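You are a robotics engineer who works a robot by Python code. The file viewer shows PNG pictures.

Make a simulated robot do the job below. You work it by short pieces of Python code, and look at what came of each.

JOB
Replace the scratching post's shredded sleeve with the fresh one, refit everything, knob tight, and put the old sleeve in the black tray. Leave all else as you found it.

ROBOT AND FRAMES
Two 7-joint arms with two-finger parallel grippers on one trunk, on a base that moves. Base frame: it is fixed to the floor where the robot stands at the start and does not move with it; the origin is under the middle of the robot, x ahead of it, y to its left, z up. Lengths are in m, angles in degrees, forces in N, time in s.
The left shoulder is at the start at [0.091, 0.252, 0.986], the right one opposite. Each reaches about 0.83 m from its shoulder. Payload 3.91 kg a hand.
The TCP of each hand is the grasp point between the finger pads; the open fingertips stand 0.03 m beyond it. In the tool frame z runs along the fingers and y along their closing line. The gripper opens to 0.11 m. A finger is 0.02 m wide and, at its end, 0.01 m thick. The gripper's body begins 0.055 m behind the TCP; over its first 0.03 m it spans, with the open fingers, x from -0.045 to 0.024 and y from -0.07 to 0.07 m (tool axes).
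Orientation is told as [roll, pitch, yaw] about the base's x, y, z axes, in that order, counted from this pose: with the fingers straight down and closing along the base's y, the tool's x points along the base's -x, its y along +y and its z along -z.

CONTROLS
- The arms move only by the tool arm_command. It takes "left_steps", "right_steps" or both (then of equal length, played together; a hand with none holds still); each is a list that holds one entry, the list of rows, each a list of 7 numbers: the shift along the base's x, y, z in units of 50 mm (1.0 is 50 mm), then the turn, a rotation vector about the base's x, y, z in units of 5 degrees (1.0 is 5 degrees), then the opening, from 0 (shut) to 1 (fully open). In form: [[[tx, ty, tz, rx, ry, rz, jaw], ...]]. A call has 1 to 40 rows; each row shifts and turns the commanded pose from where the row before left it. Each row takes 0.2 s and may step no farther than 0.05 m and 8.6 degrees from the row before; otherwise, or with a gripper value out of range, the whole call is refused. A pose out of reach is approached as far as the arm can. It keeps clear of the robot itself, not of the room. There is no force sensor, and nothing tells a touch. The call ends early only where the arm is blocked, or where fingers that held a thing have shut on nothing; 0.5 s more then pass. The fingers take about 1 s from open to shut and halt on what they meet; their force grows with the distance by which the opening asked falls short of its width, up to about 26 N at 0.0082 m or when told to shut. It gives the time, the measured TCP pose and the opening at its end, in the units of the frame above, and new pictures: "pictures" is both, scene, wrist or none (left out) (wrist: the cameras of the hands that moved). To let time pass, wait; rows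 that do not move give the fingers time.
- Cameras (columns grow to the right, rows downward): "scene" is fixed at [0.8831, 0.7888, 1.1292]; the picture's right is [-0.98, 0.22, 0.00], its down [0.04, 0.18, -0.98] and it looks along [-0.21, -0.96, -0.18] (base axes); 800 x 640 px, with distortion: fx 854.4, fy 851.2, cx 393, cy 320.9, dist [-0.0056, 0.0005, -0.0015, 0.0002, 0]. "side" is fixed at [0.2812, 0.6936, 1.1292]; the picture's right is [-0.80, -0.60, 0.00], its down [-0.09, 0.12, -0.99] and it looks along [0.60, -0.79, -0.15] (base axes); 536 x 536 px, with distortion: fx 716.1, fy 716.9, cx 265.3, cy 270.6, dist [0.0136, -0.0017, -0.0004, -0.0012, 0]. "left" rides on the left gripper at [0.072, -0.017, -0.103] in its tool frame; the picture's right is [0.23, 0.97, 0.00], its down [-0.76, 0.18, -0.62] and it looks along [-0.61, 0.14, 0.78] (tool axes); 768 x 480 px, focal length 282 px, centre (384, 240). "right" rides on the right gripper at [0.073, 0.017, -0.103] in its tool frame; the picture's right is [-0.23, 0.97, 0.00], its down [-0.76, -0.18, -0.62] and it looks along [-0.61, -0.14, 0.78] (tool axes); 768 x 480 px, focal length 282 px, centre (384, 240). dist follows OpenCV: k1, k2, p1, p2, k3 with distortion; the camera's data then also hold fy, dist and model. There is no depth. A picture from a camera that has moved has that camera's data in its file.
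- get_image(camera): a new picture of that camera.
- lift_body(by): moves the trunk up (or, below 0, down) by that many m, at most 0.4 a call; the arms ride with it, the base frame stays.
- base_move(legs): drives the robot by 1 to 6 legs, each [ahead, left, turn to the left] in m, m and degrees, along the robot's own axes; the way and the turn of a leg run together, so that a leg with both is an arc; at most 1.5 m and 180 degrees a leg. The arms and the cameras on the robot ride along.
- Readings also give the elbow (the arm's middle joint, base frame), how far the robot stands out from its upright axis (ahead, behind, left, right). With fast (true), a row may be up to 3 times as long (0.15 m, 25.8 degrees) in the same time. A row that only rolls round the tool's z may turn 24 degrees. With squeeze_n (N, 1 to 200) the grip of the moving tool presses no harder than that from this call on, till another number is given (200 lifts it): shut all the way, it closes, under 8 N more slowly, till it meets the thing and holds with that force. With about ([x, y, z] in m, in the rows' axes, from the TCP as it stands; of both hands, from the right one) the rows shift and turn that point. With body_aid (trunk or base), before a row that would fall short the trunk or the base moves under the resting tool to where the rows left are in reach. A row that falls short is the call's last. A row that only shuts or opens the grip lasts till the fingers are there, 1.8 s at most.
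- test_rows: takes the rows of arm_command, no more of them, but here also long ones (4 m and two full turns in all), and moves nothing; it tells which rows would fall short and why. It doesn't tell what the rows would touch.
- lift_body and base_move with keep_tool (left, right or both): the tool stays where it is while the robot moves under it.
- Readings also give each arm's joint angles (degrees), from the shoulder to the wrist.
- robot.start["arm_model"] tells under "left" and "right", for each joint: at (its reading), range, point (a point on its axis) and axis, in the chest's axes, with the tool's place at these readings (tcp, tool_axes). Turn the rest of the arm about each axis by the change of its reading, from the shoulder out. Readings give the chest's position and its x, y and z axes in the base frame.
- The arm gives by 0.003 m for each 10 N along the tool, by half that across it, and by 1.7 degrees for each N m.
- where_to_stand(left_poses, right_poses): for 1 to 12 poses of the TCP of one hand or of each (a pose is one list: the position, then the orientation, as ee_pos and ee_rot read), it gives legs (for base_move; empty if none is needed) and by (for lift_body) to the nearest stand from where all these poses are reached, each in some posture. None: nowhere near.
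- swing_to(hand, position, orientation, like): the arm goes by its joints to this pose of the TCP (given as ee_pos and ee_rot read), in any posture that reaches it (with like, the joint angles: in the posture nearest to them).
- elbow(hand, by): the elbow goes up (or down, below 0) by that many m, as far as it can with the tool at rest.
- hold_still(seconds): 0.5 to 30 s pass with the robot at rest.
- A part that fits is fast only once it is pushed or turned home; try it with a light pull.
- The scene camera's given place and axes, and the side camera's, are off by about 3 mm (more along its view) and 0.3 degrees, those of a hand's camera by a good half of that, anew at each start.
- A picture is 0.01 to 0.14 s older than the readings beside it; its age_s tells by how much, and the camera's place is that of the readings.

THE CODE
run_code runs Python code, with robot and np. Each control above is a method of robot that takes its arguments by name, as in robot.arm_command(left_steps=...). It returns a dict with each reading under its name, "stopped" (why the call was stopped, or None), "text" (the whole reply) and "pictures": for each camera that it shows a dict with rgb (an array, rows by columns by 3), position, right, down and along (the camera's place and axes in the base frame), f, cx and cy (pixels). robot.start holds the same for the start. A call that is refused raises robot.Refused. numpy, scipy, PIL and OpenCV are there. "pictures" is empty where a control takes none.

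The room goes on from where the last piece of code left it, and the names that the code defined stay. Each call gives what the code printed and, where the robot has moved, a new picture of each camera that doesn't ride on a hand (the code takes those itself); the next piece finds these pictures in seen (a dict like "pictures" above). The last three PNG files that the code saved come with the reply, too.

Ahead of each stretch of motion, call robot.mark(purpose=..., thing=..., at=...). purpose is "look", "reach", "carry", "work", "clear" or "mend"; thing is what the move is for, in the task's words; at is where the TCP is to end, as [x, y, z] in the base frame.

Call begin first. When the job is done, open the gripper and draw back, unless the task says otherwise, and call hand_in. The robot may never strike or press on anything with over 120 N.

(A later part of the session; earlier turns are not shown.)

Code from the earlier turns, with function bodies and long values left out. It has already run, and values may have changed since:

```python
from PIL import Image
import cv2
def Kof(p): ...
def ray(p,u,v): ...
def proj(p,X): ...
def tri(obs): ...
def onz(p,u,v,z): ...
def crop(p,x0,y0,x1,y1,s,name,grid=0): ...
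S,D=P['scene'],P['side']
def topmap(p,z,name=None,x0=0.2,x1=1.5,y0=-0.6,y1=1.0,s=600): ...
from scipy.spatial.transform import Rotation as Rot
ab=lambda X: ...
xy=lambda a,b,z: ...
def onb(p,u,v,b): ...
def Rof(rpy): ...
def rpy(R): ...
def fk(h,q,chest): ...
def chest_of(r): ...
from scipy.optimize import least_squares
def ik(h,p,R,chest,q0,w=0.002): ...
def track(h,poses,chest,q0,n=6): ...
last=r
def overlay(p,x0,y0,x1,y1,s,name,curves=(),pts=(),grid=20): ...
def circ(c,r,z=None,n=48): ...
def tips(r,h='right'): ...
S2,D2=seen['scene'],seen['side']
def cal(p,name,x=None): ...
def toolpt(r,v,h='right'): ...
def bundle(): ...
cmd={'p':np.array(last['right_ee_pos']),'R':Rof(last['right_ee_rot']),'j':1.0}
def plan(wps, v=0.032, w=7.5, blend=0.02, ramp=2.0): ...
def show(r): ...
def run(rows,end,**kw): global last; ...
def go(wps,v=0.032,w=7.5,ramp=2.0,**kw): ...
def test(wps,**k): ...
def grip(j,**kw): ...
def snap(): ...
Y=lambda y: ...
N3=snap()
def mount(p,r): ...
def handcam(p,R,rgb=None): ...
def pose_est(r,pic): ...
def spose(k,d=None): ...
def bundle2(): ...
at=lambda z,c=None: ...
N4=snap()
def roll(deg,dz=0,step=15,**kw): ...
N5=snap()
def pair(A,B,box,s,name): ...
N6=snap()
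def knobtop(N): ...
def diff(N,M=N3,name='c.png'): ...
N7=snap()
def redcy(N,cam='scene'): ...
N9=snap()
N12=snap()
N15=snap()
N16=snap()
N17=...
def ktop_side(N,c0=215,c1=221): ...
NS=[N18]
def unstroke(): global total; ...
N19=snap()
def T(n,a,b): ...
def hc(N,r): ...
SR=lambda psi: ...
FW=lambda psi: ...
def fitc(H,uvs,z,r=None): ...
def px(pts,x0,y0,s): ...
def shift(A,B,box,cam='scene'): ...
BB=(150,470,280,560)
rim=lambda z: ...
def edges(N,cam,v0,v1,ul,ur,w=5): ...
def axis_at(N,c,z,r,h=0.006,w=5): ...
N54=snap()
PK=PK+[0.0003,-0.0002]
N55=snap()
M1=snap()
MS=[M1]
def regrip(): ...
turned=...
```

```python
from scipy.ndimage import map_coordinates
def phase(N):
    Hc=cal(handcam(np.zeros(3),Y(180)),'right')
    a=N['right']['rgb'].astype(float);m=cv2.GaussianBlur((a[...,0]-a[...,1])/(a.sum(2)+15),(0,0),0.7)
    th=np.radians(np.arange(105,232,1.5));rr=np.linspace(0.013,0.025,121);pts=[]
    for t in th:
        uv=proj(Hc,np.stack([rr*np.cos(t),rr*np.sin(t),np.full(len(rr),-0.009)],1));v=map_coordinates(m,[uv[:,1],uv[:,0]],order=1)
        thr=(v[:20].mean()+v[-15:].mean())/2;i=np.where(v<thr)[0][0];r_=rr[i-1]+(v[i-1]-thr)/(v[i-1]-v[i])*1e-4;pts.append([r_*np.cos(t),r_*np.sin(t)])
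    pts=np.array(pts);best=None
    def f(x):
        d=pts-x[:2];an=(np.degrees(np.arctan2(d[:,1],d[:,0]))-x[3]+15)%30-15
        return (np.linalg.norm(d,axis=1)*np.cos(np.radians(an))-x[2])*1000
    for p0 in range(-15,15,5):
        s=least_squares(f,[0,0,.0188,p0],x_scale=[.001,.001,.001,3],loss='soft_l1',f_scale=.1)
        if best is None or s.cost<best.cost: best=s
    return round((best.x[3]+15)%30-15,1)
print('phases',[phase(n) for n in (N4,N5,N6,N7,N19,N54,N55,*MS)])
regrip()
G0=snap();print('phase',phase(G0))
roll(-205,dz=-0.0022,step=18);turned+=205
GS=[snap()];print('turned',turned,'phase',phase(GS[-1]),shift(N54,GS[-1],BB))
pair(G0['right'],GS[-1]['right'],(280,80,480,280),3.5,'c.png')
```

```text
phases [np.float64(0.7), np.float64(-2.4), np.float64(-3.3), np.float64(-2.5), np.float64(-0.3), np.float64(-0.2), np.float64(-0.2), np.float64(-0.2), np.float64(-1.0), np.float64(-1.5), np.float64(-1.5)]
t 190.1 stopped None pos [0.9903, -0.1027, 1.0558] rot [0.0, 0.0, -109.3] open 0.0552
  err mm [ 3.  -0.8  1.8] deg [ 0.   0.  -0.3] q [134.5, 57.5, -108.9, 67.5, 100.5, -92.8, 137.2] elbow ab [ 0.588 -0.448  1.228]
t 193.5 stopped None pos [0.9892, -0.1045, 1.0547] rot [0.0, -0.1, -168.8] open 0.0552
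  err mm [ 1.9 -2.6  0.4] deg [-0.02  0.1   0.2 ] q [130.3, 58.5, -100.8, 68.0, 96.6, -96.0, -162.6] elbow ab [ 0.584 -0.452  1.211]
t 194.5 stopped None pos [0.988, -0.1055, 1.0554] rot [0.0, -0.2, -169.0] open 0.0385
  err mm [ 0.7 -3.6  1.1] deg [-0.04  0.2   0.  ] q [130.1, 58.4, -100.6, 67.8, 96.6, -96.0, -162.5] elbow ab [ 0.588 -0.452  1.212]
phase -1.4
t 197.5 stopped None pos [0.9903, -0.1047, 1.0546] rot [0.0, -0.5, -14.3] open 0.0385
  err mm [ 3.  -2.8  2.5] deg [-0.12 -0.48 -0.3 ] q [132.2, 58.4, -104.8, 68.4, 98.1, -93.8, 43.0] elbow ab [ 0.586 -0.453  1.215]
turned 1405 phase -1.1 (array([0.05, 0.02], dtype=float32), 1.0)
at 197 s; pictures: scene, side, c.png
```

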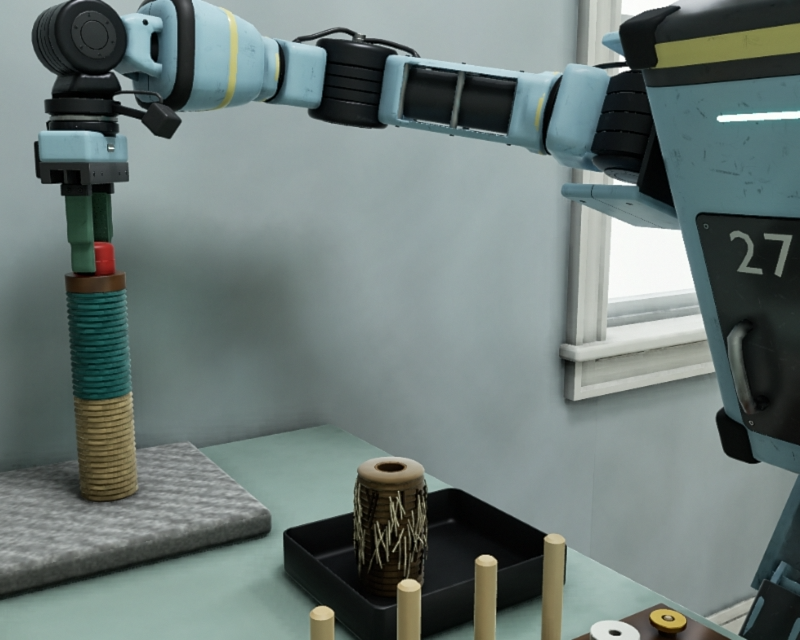

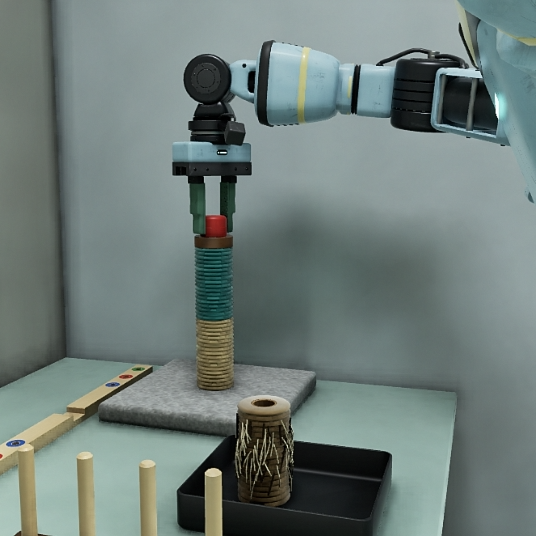

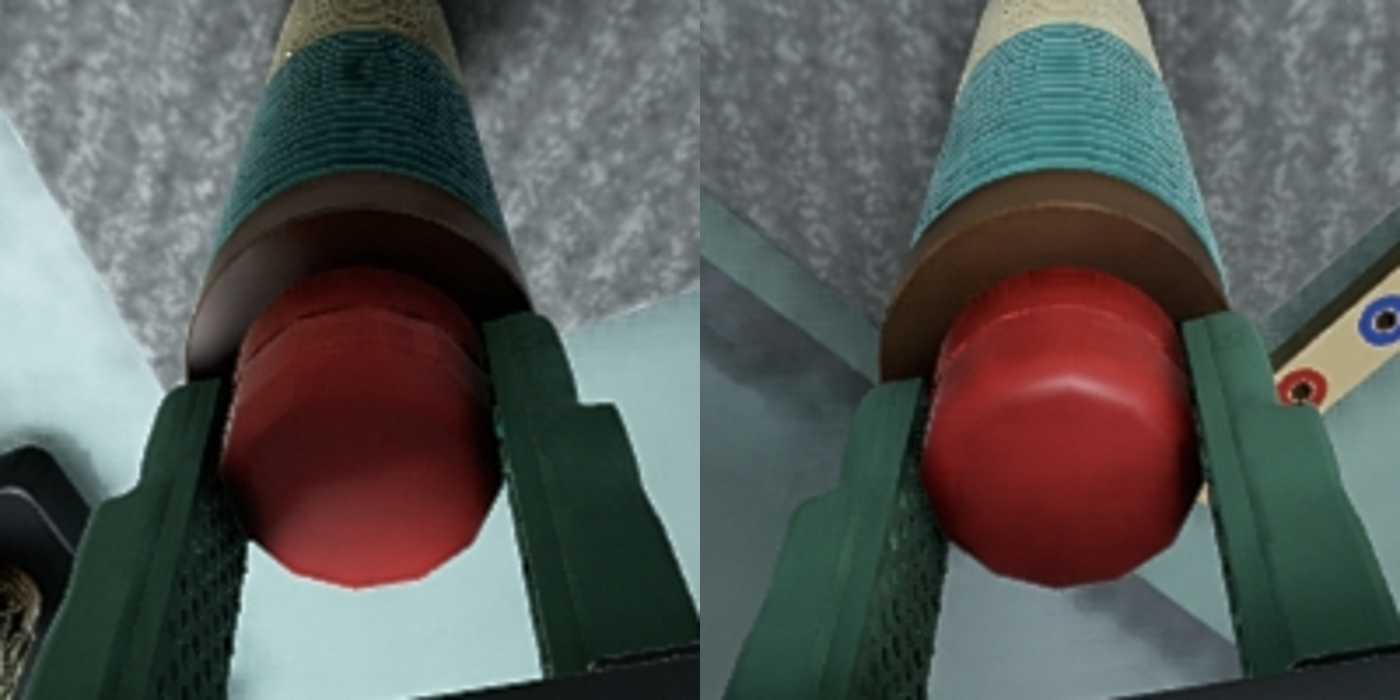

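```python
ph0=phase(GS[-1])
for i in range(8):
    run([[0,0,0,0,0,-1.3,0],[0,0,0,0,0,-1.3,0]],(cmd['p'],Rot.from_euler('z',-13,degrees=True).as_matrix()@cmd['R'],0));turned+=13
    GS.append(snap());ph=phase(GS[-1]);s_=shift(N54,GS[-1],BB);print('turned',turned,'phase',ph,s_)
    if abs(ph-ph0)>4.5 or np.abs(s_[0]).max()>1 or s_[1]<0.85: break
pair(GS[0]['right'],GS[-1]['right'],(280,80,480,280),3.5,'c.png');diff(GS[-1],N54,'b.png')
```

```text
t 198.2 stopped None pos [0.9903, -0.1049, 1.0546] rot [0.0, -0.3, -27.6] open 0.0385
  err mm [ 3.  -3.   2.5] deg [-0.14 -0.27 -0.6 ] q [132.5, 58.0, -105.8, 67.8, 98.7, -93.5, 55.9] elbow ab [ 0.586 -0.45   1.223]
turned 1418 phase -0.5 (array([0.04, 0.03], dtype=float32), 1.0)
t 198.9 stopped None pos [0.9902, -0.1051, 1.0545] rot [0.2, -0.2, -40.2] open 0.0388
  err mm [ 2.9 -3.2  2.4] deg [ 0.02 -0.28 -0.2 ] q [132.2, 58.2, -105.3, 68.0, 98.5, -93.7, 68.6] elbow ab [ 0.586 -0.449  1.219]
turned 1431 phase -0.5 (array([0.04, 0.03], dtype=float32), 1.0)
t 199.6 stopped None pos [0.99, -0.1051, 1.0545] rot [0.2, -0.6, -52.9] open 0.0384
  err mm [ 2.7 -3.2  2.4] deg [-0.36 -0.52  0.1 ] q [133.0, 58.1, -106.4, 68.1, 98.8, -93.4, 81.4] elbow ab [ 0.586 -0.451  1.224]
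turned 1444 phase -0.4 (array([0.04, 0.01], dtype=float32), 1.0)
t 200.3 stopped None pos [0.9893, -0.1039, 1.0533] rot [0.2, -0.3, -65.8] open 0.0387
  err mm [ 2.  -2.   1.2] deg [-0.19 -0.31  0.2 ] q [132.7, 58.1, -106.7, 68.2, 99.0, -92.9, 94.3] elbow ab [ 0.584 -0.452  1.22 ]
turned 1457 phase 0.9 (array([0.06, 0.03], dtype=float32), 1.0)
t 201.0 stopped None pos [0.9886, -0.1038, 1.0533] rot [0.2, -0.3, -78.7] open 0.0393
  err mm [ 1.3 -1.9  1.2] deg [-0.26 -0.25  0.3 ] q [132.4, 58.1, -106.3, 68.3, 98.9, -93.1, 107.3] elbow ab [ 0.585 -0.455  1.222]
turned 1470 phase 9.5 (array([0.07, 0.02], dtype=float32), 1.0)
at 201 s; pictures: scene, side, c.png, b.png
```

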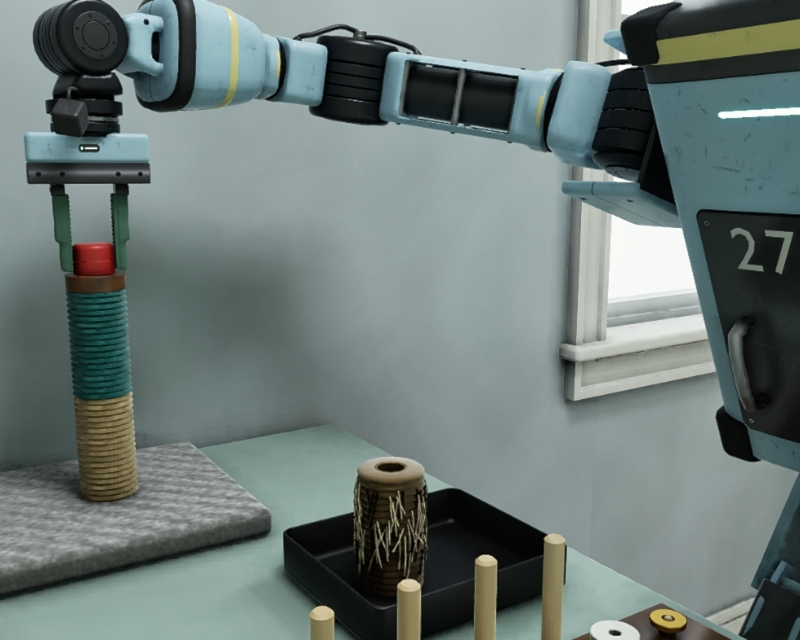

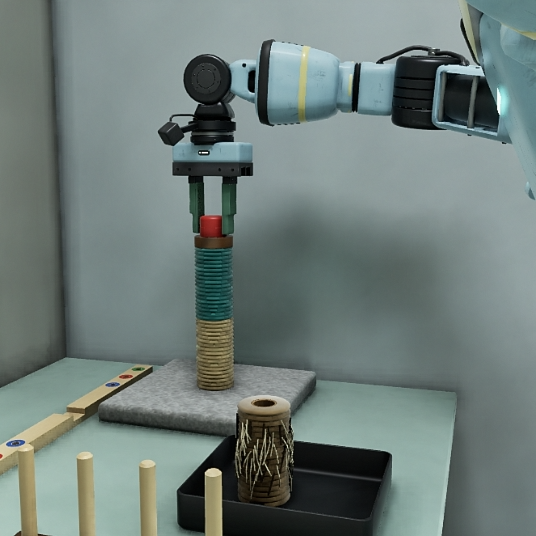

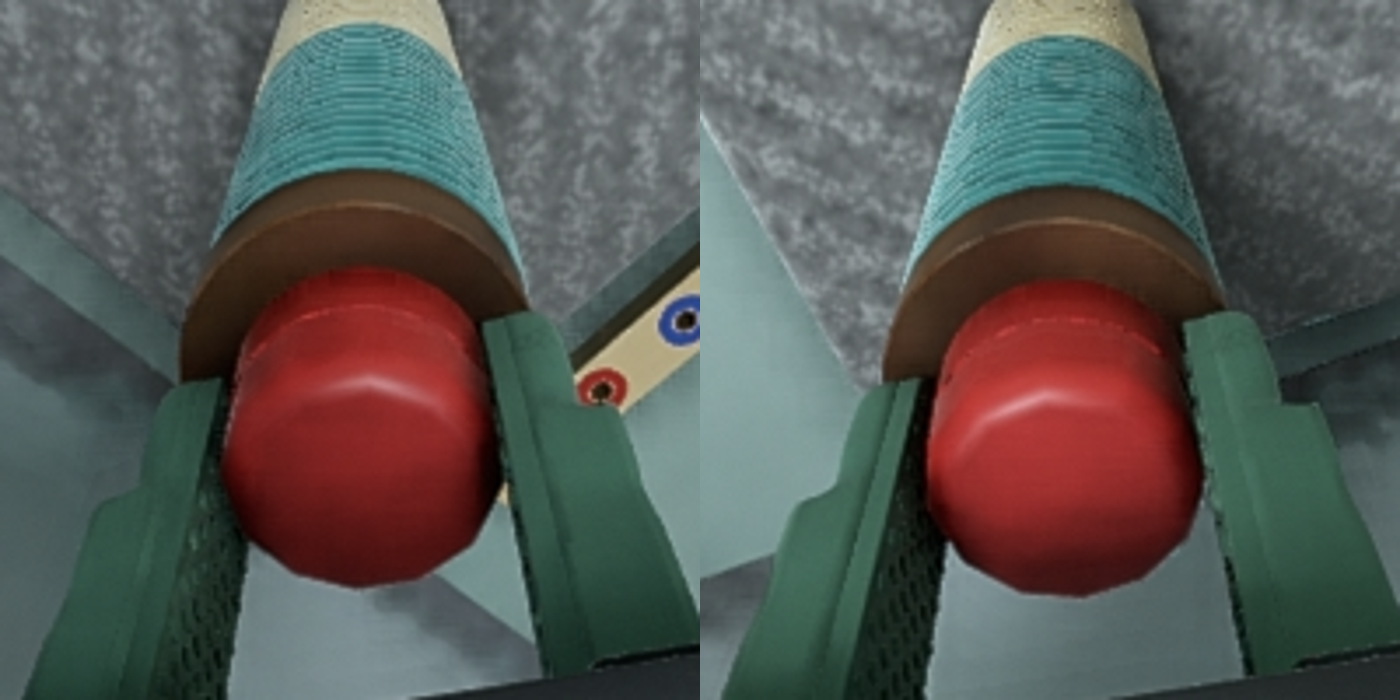

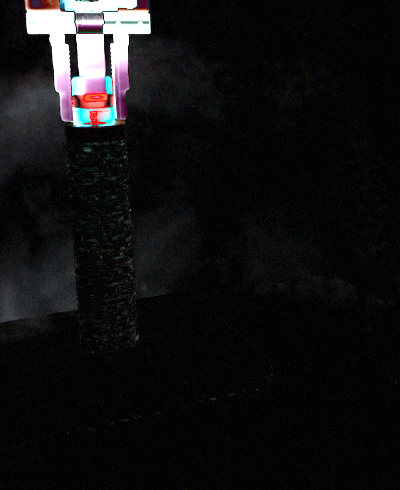

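```python
run([[0,0,0,0,0,-1.3,0],[0,0,0,0,0,-1.3,0],[0,0,0,0,0,-1.3,0],[0,0,0,0,0,-1.3,0]],(cmd['p'],Rot.from_euler('z',-26,degrees=True).as_matrix()@cmd['R'],0));turned+=26
GS.append(snap());ph=phase(GS[-1]);print('turned',turned,'phase',ph,'(5.5 if the knob stood still)',shift(N54,GS[-1],BB),knobtop(GS[-1]),knobtop(N5),knobtop(N3))
pair(GS[-2]['right'],GS[-1]['right'],(280,80,480,280),3.5,'c.png');pair(N5['scene'],GS[-1]['scene'],(50,215,140,295),8,'b.png')
```

```text
t 202.2 stopped None pos [0.9894, -0.1062, 1.0522] rot [0.1, -0.3, -104.6] open 0.0389
  err mm [ 2.1 -4.3  0.1] deg [-0.32 -0.02  0.4 ] q [134.2, 57.9, -108.6, 68.1, 100.0, -92.8, 132.8] elbow ab [ 0.587 -0.448  1.226]
turned 1496 phase 3.5 (5.5 if the knob stood still) (array([0.07, 0.02], dtype=float32), 1.0) 242.1 242.04 241.88
at 202 s; pictures: scene, side, c.png, b.png
```

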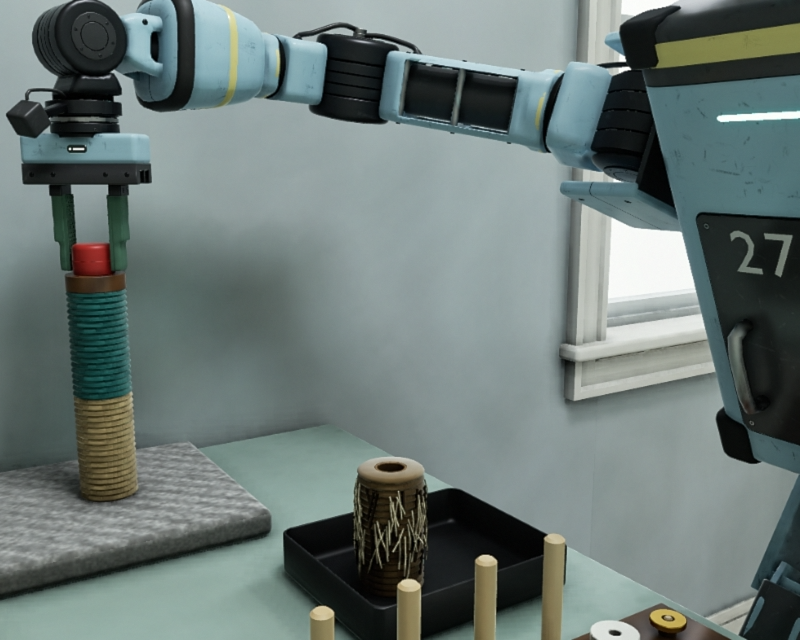

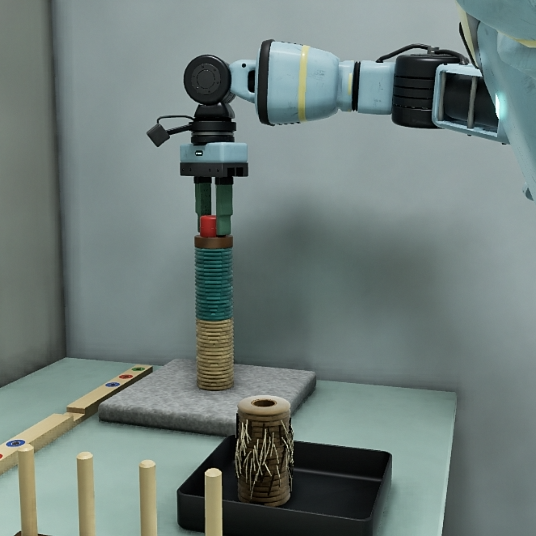

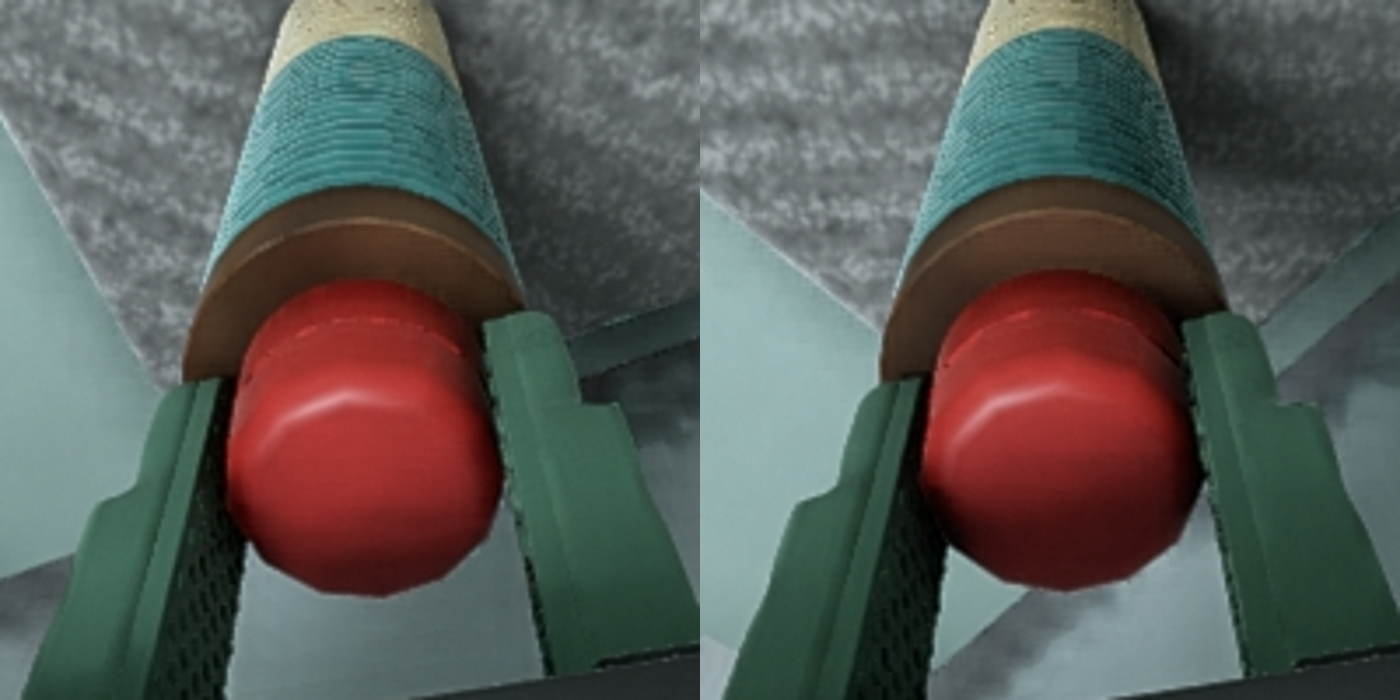

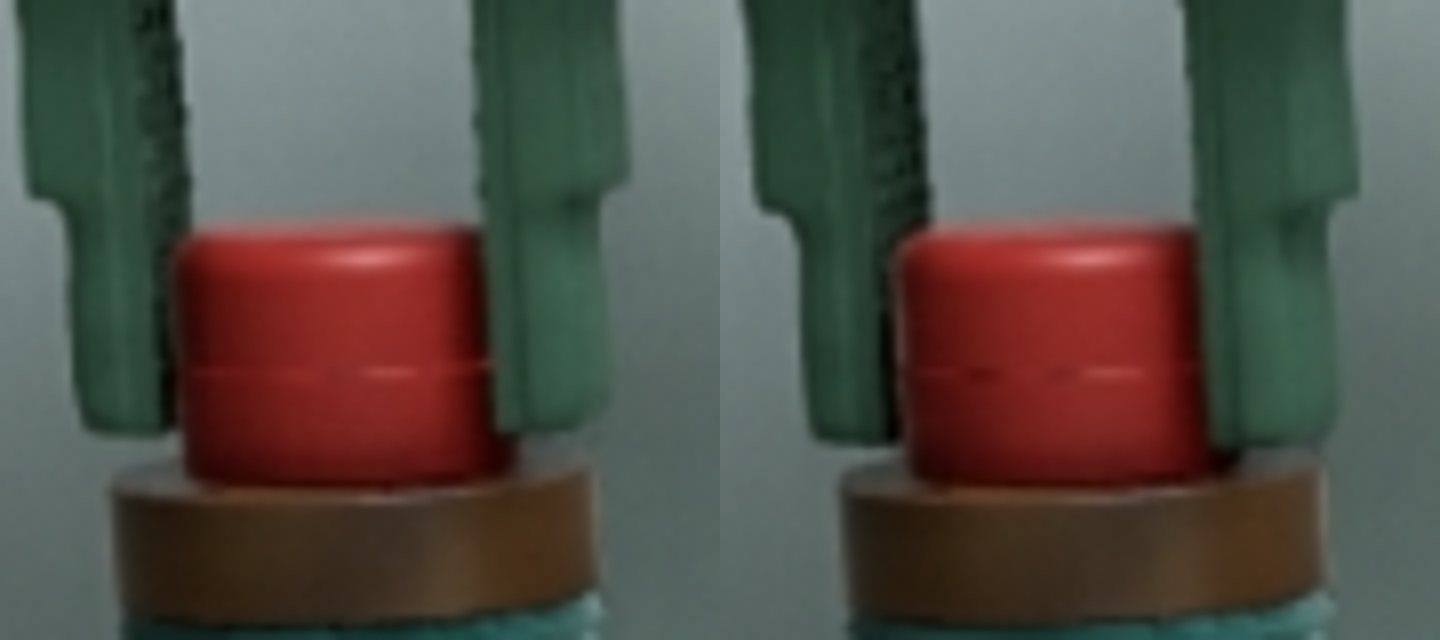

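```python
run([[0,0,0.04,0,0,0,0]],(cmd['p']+[0,0,.002],cmd['R'],0))
Q=snap();kt=knobtop(Q);print('under pull',kt,shift(N54,Q,BB))
if kt>241.4:
    END=xy(0.80,-0.31,1.14)
    robot.mark(purpose='clear',thing='knob',at=END.tolist())
    grip(0.62)
    go([(at(1.115,PK),None,0.85,0.024),(END,None,1.0)])
    E=snap();print(knobtop(E),knobtop(N3),shift(N3,E,BB))
    pair(S,E['scene'],(20,220,200,520),3.5,'a.png');pair(S,E['scene'],(50,230,140,310),8,'b.png')
    Image.fromarray(np.clip(np.abs(E['side']['rgb'].astype(int)-D2['rgb'])*3,0,255).astype(np.uint8)).resize((1000,1000)).save('c.png')
    for n,b,c_ in [('tray',(440,485,570,600),'scene'),('pegs',(300,600,700,640),'scene'),('bar',(128,362,158,388),'side')]: print(n,shift({'scene':S2,'side':D2},E,b,c_))
```

```text
t 203.1 stopped None pos [0.9895, -0.1062, 1.0522] rot [0.0, -0.4, -104.8] open 0.0386
  err mm [ 2.2 -4.3 -1.9] deg [-0.39  0.1   0.2 ] q [134.3, 57.9, -108.5, 68.2, 100.0, -92.9, 133.1] elbow ab [ 0.585 -0.451  1.221]
under pull 242.1 (array([0.09, 0.  ], dtype=float32), 1.0)
t 204.6 stopped None pos [0.9878, -0.105, 1.0553] rot [0.2, -0.1, -105.1] open 0.0684
  err mm [ 0.5 -3.1  1.2] deg [-0.15 -0.17 -0.1 ] q [134.3, 58.0, -108.3, 68.2, 99.9, -92.8, 133.5] elbow ab [ 0.585 -0.451  1.221]
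t 207.0 stopped None pos [0.8588, -0.0221, 1.1424] rot [0.1, -0.1, -105.1] open 0.1078
  err mm [ 1.  -4.4  2.4] deg [-0.12 -0.07 -0.1 ] q [148.5, 63.0, -105.3, 99.9, 107.6, -102.7, 161.4] elbow ab [ 0.544 -0.468  1.254]
241.91 241.88 (array([ 0.13, -0.45], dtype=float32), 0.99)
tray (array([0.02, 0.05], dtype=float32), 1.0)
pegs (array([0.  , 0.07], dtype=float32), 0.99)
bar (array([-0.02,  0.06], dtype=float32), 0.99)
at 207 s; pictures: scene, side, a.png, b.png, c.png
```

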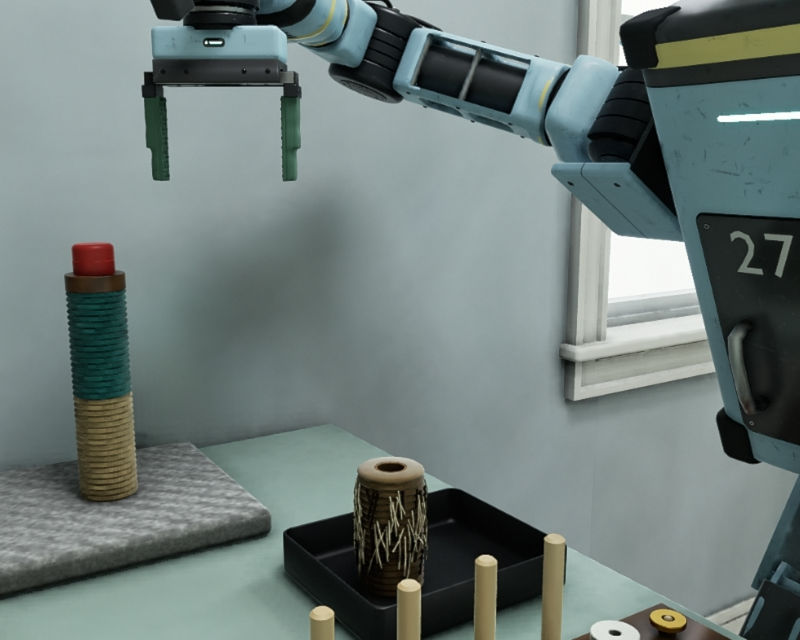

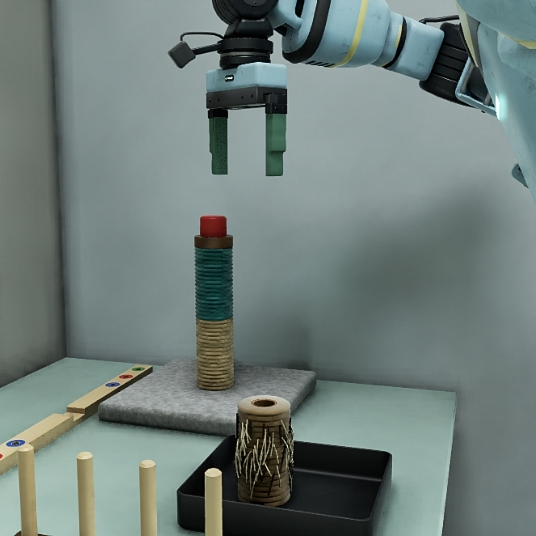

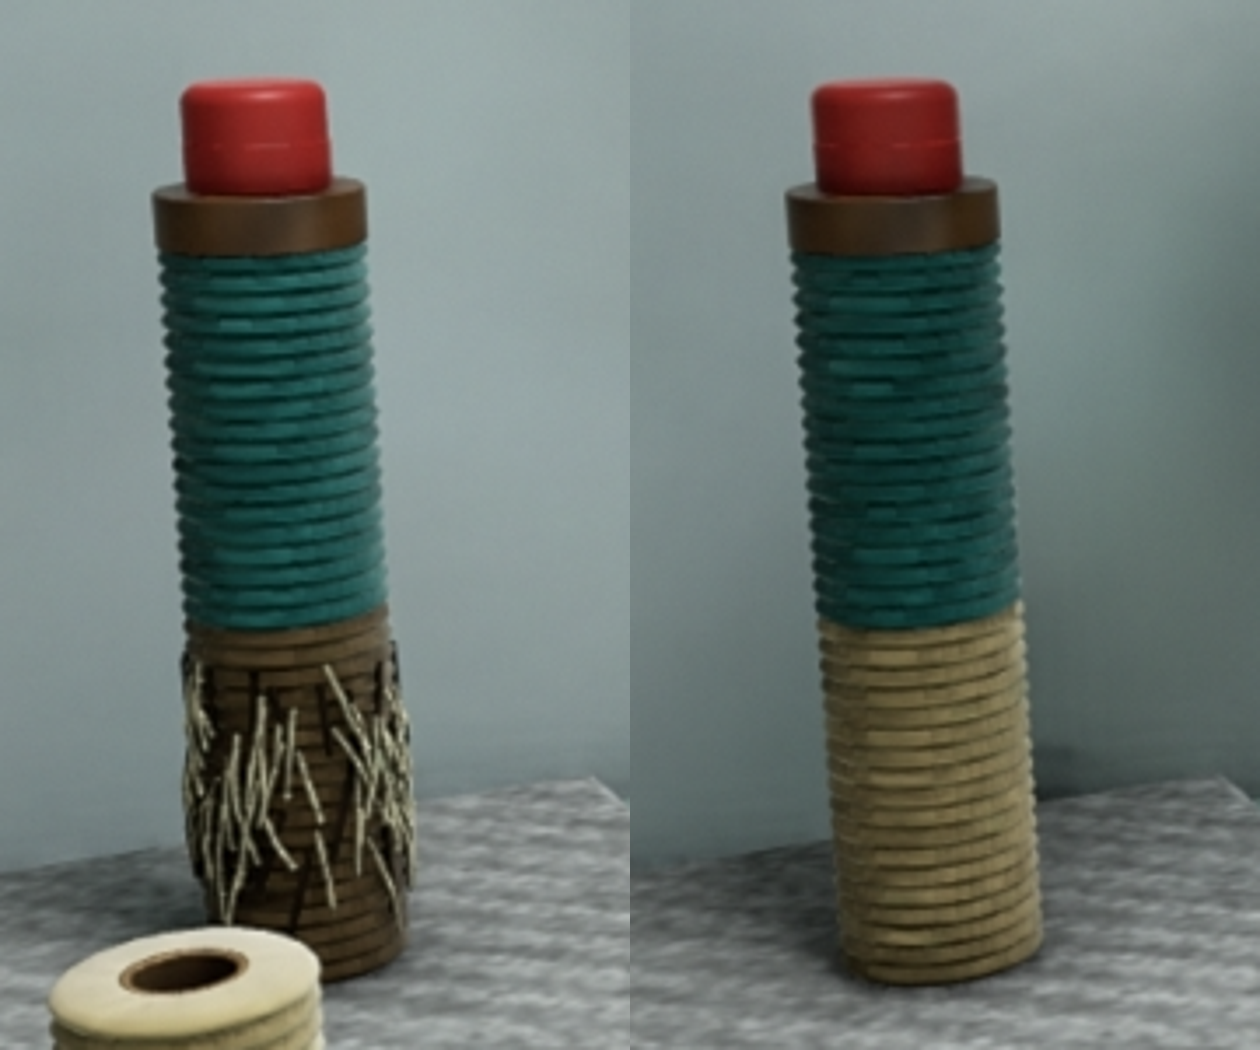

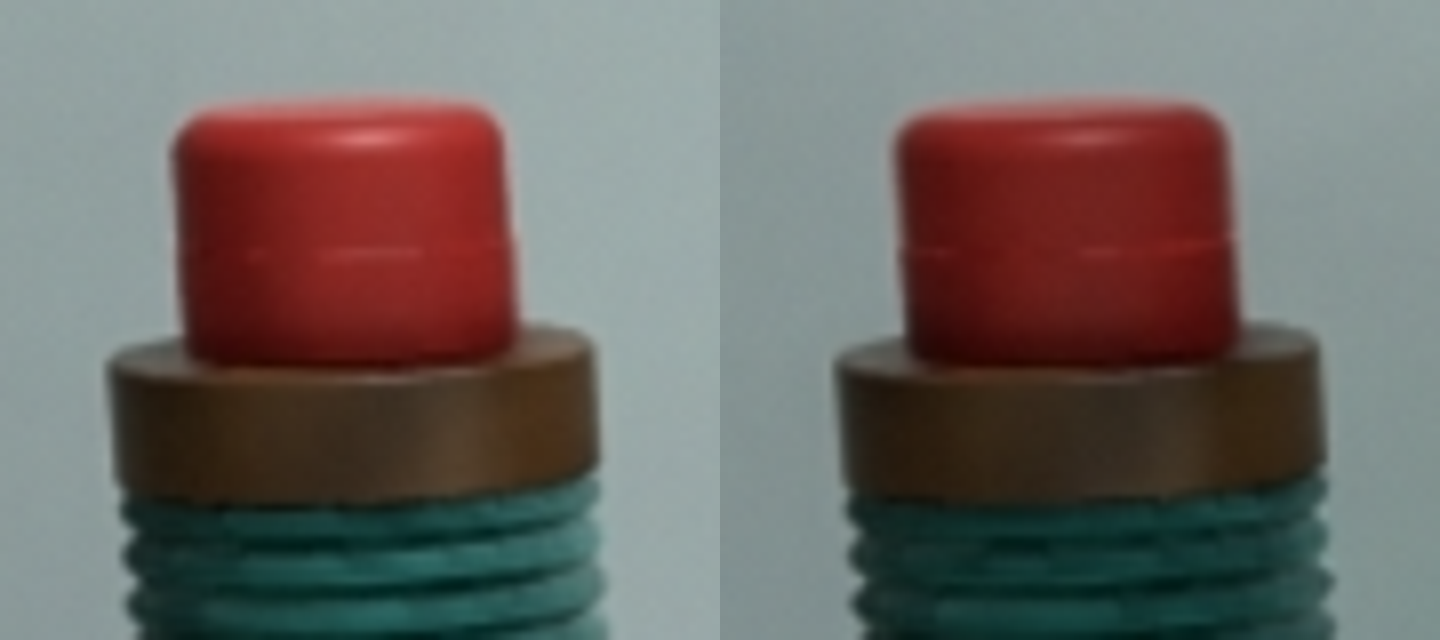

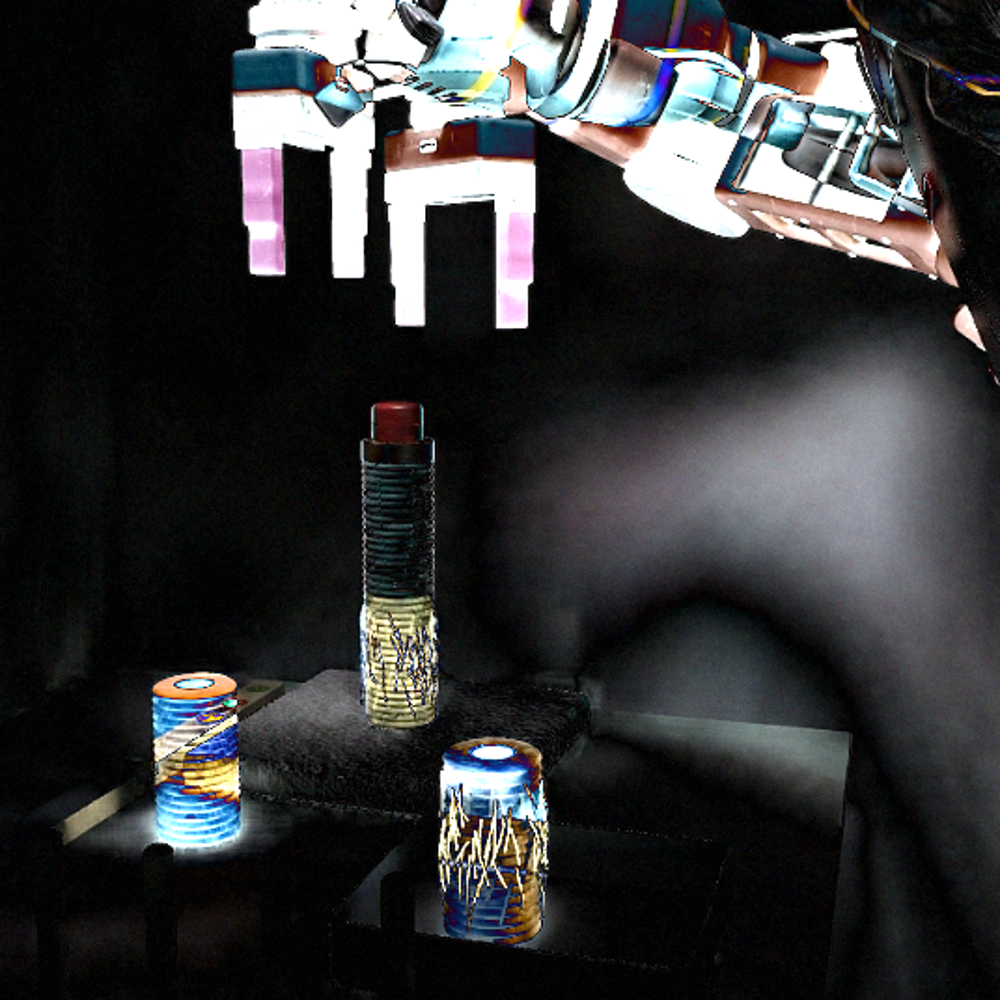

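Request:
hand_in()

```text
Handed in.
```

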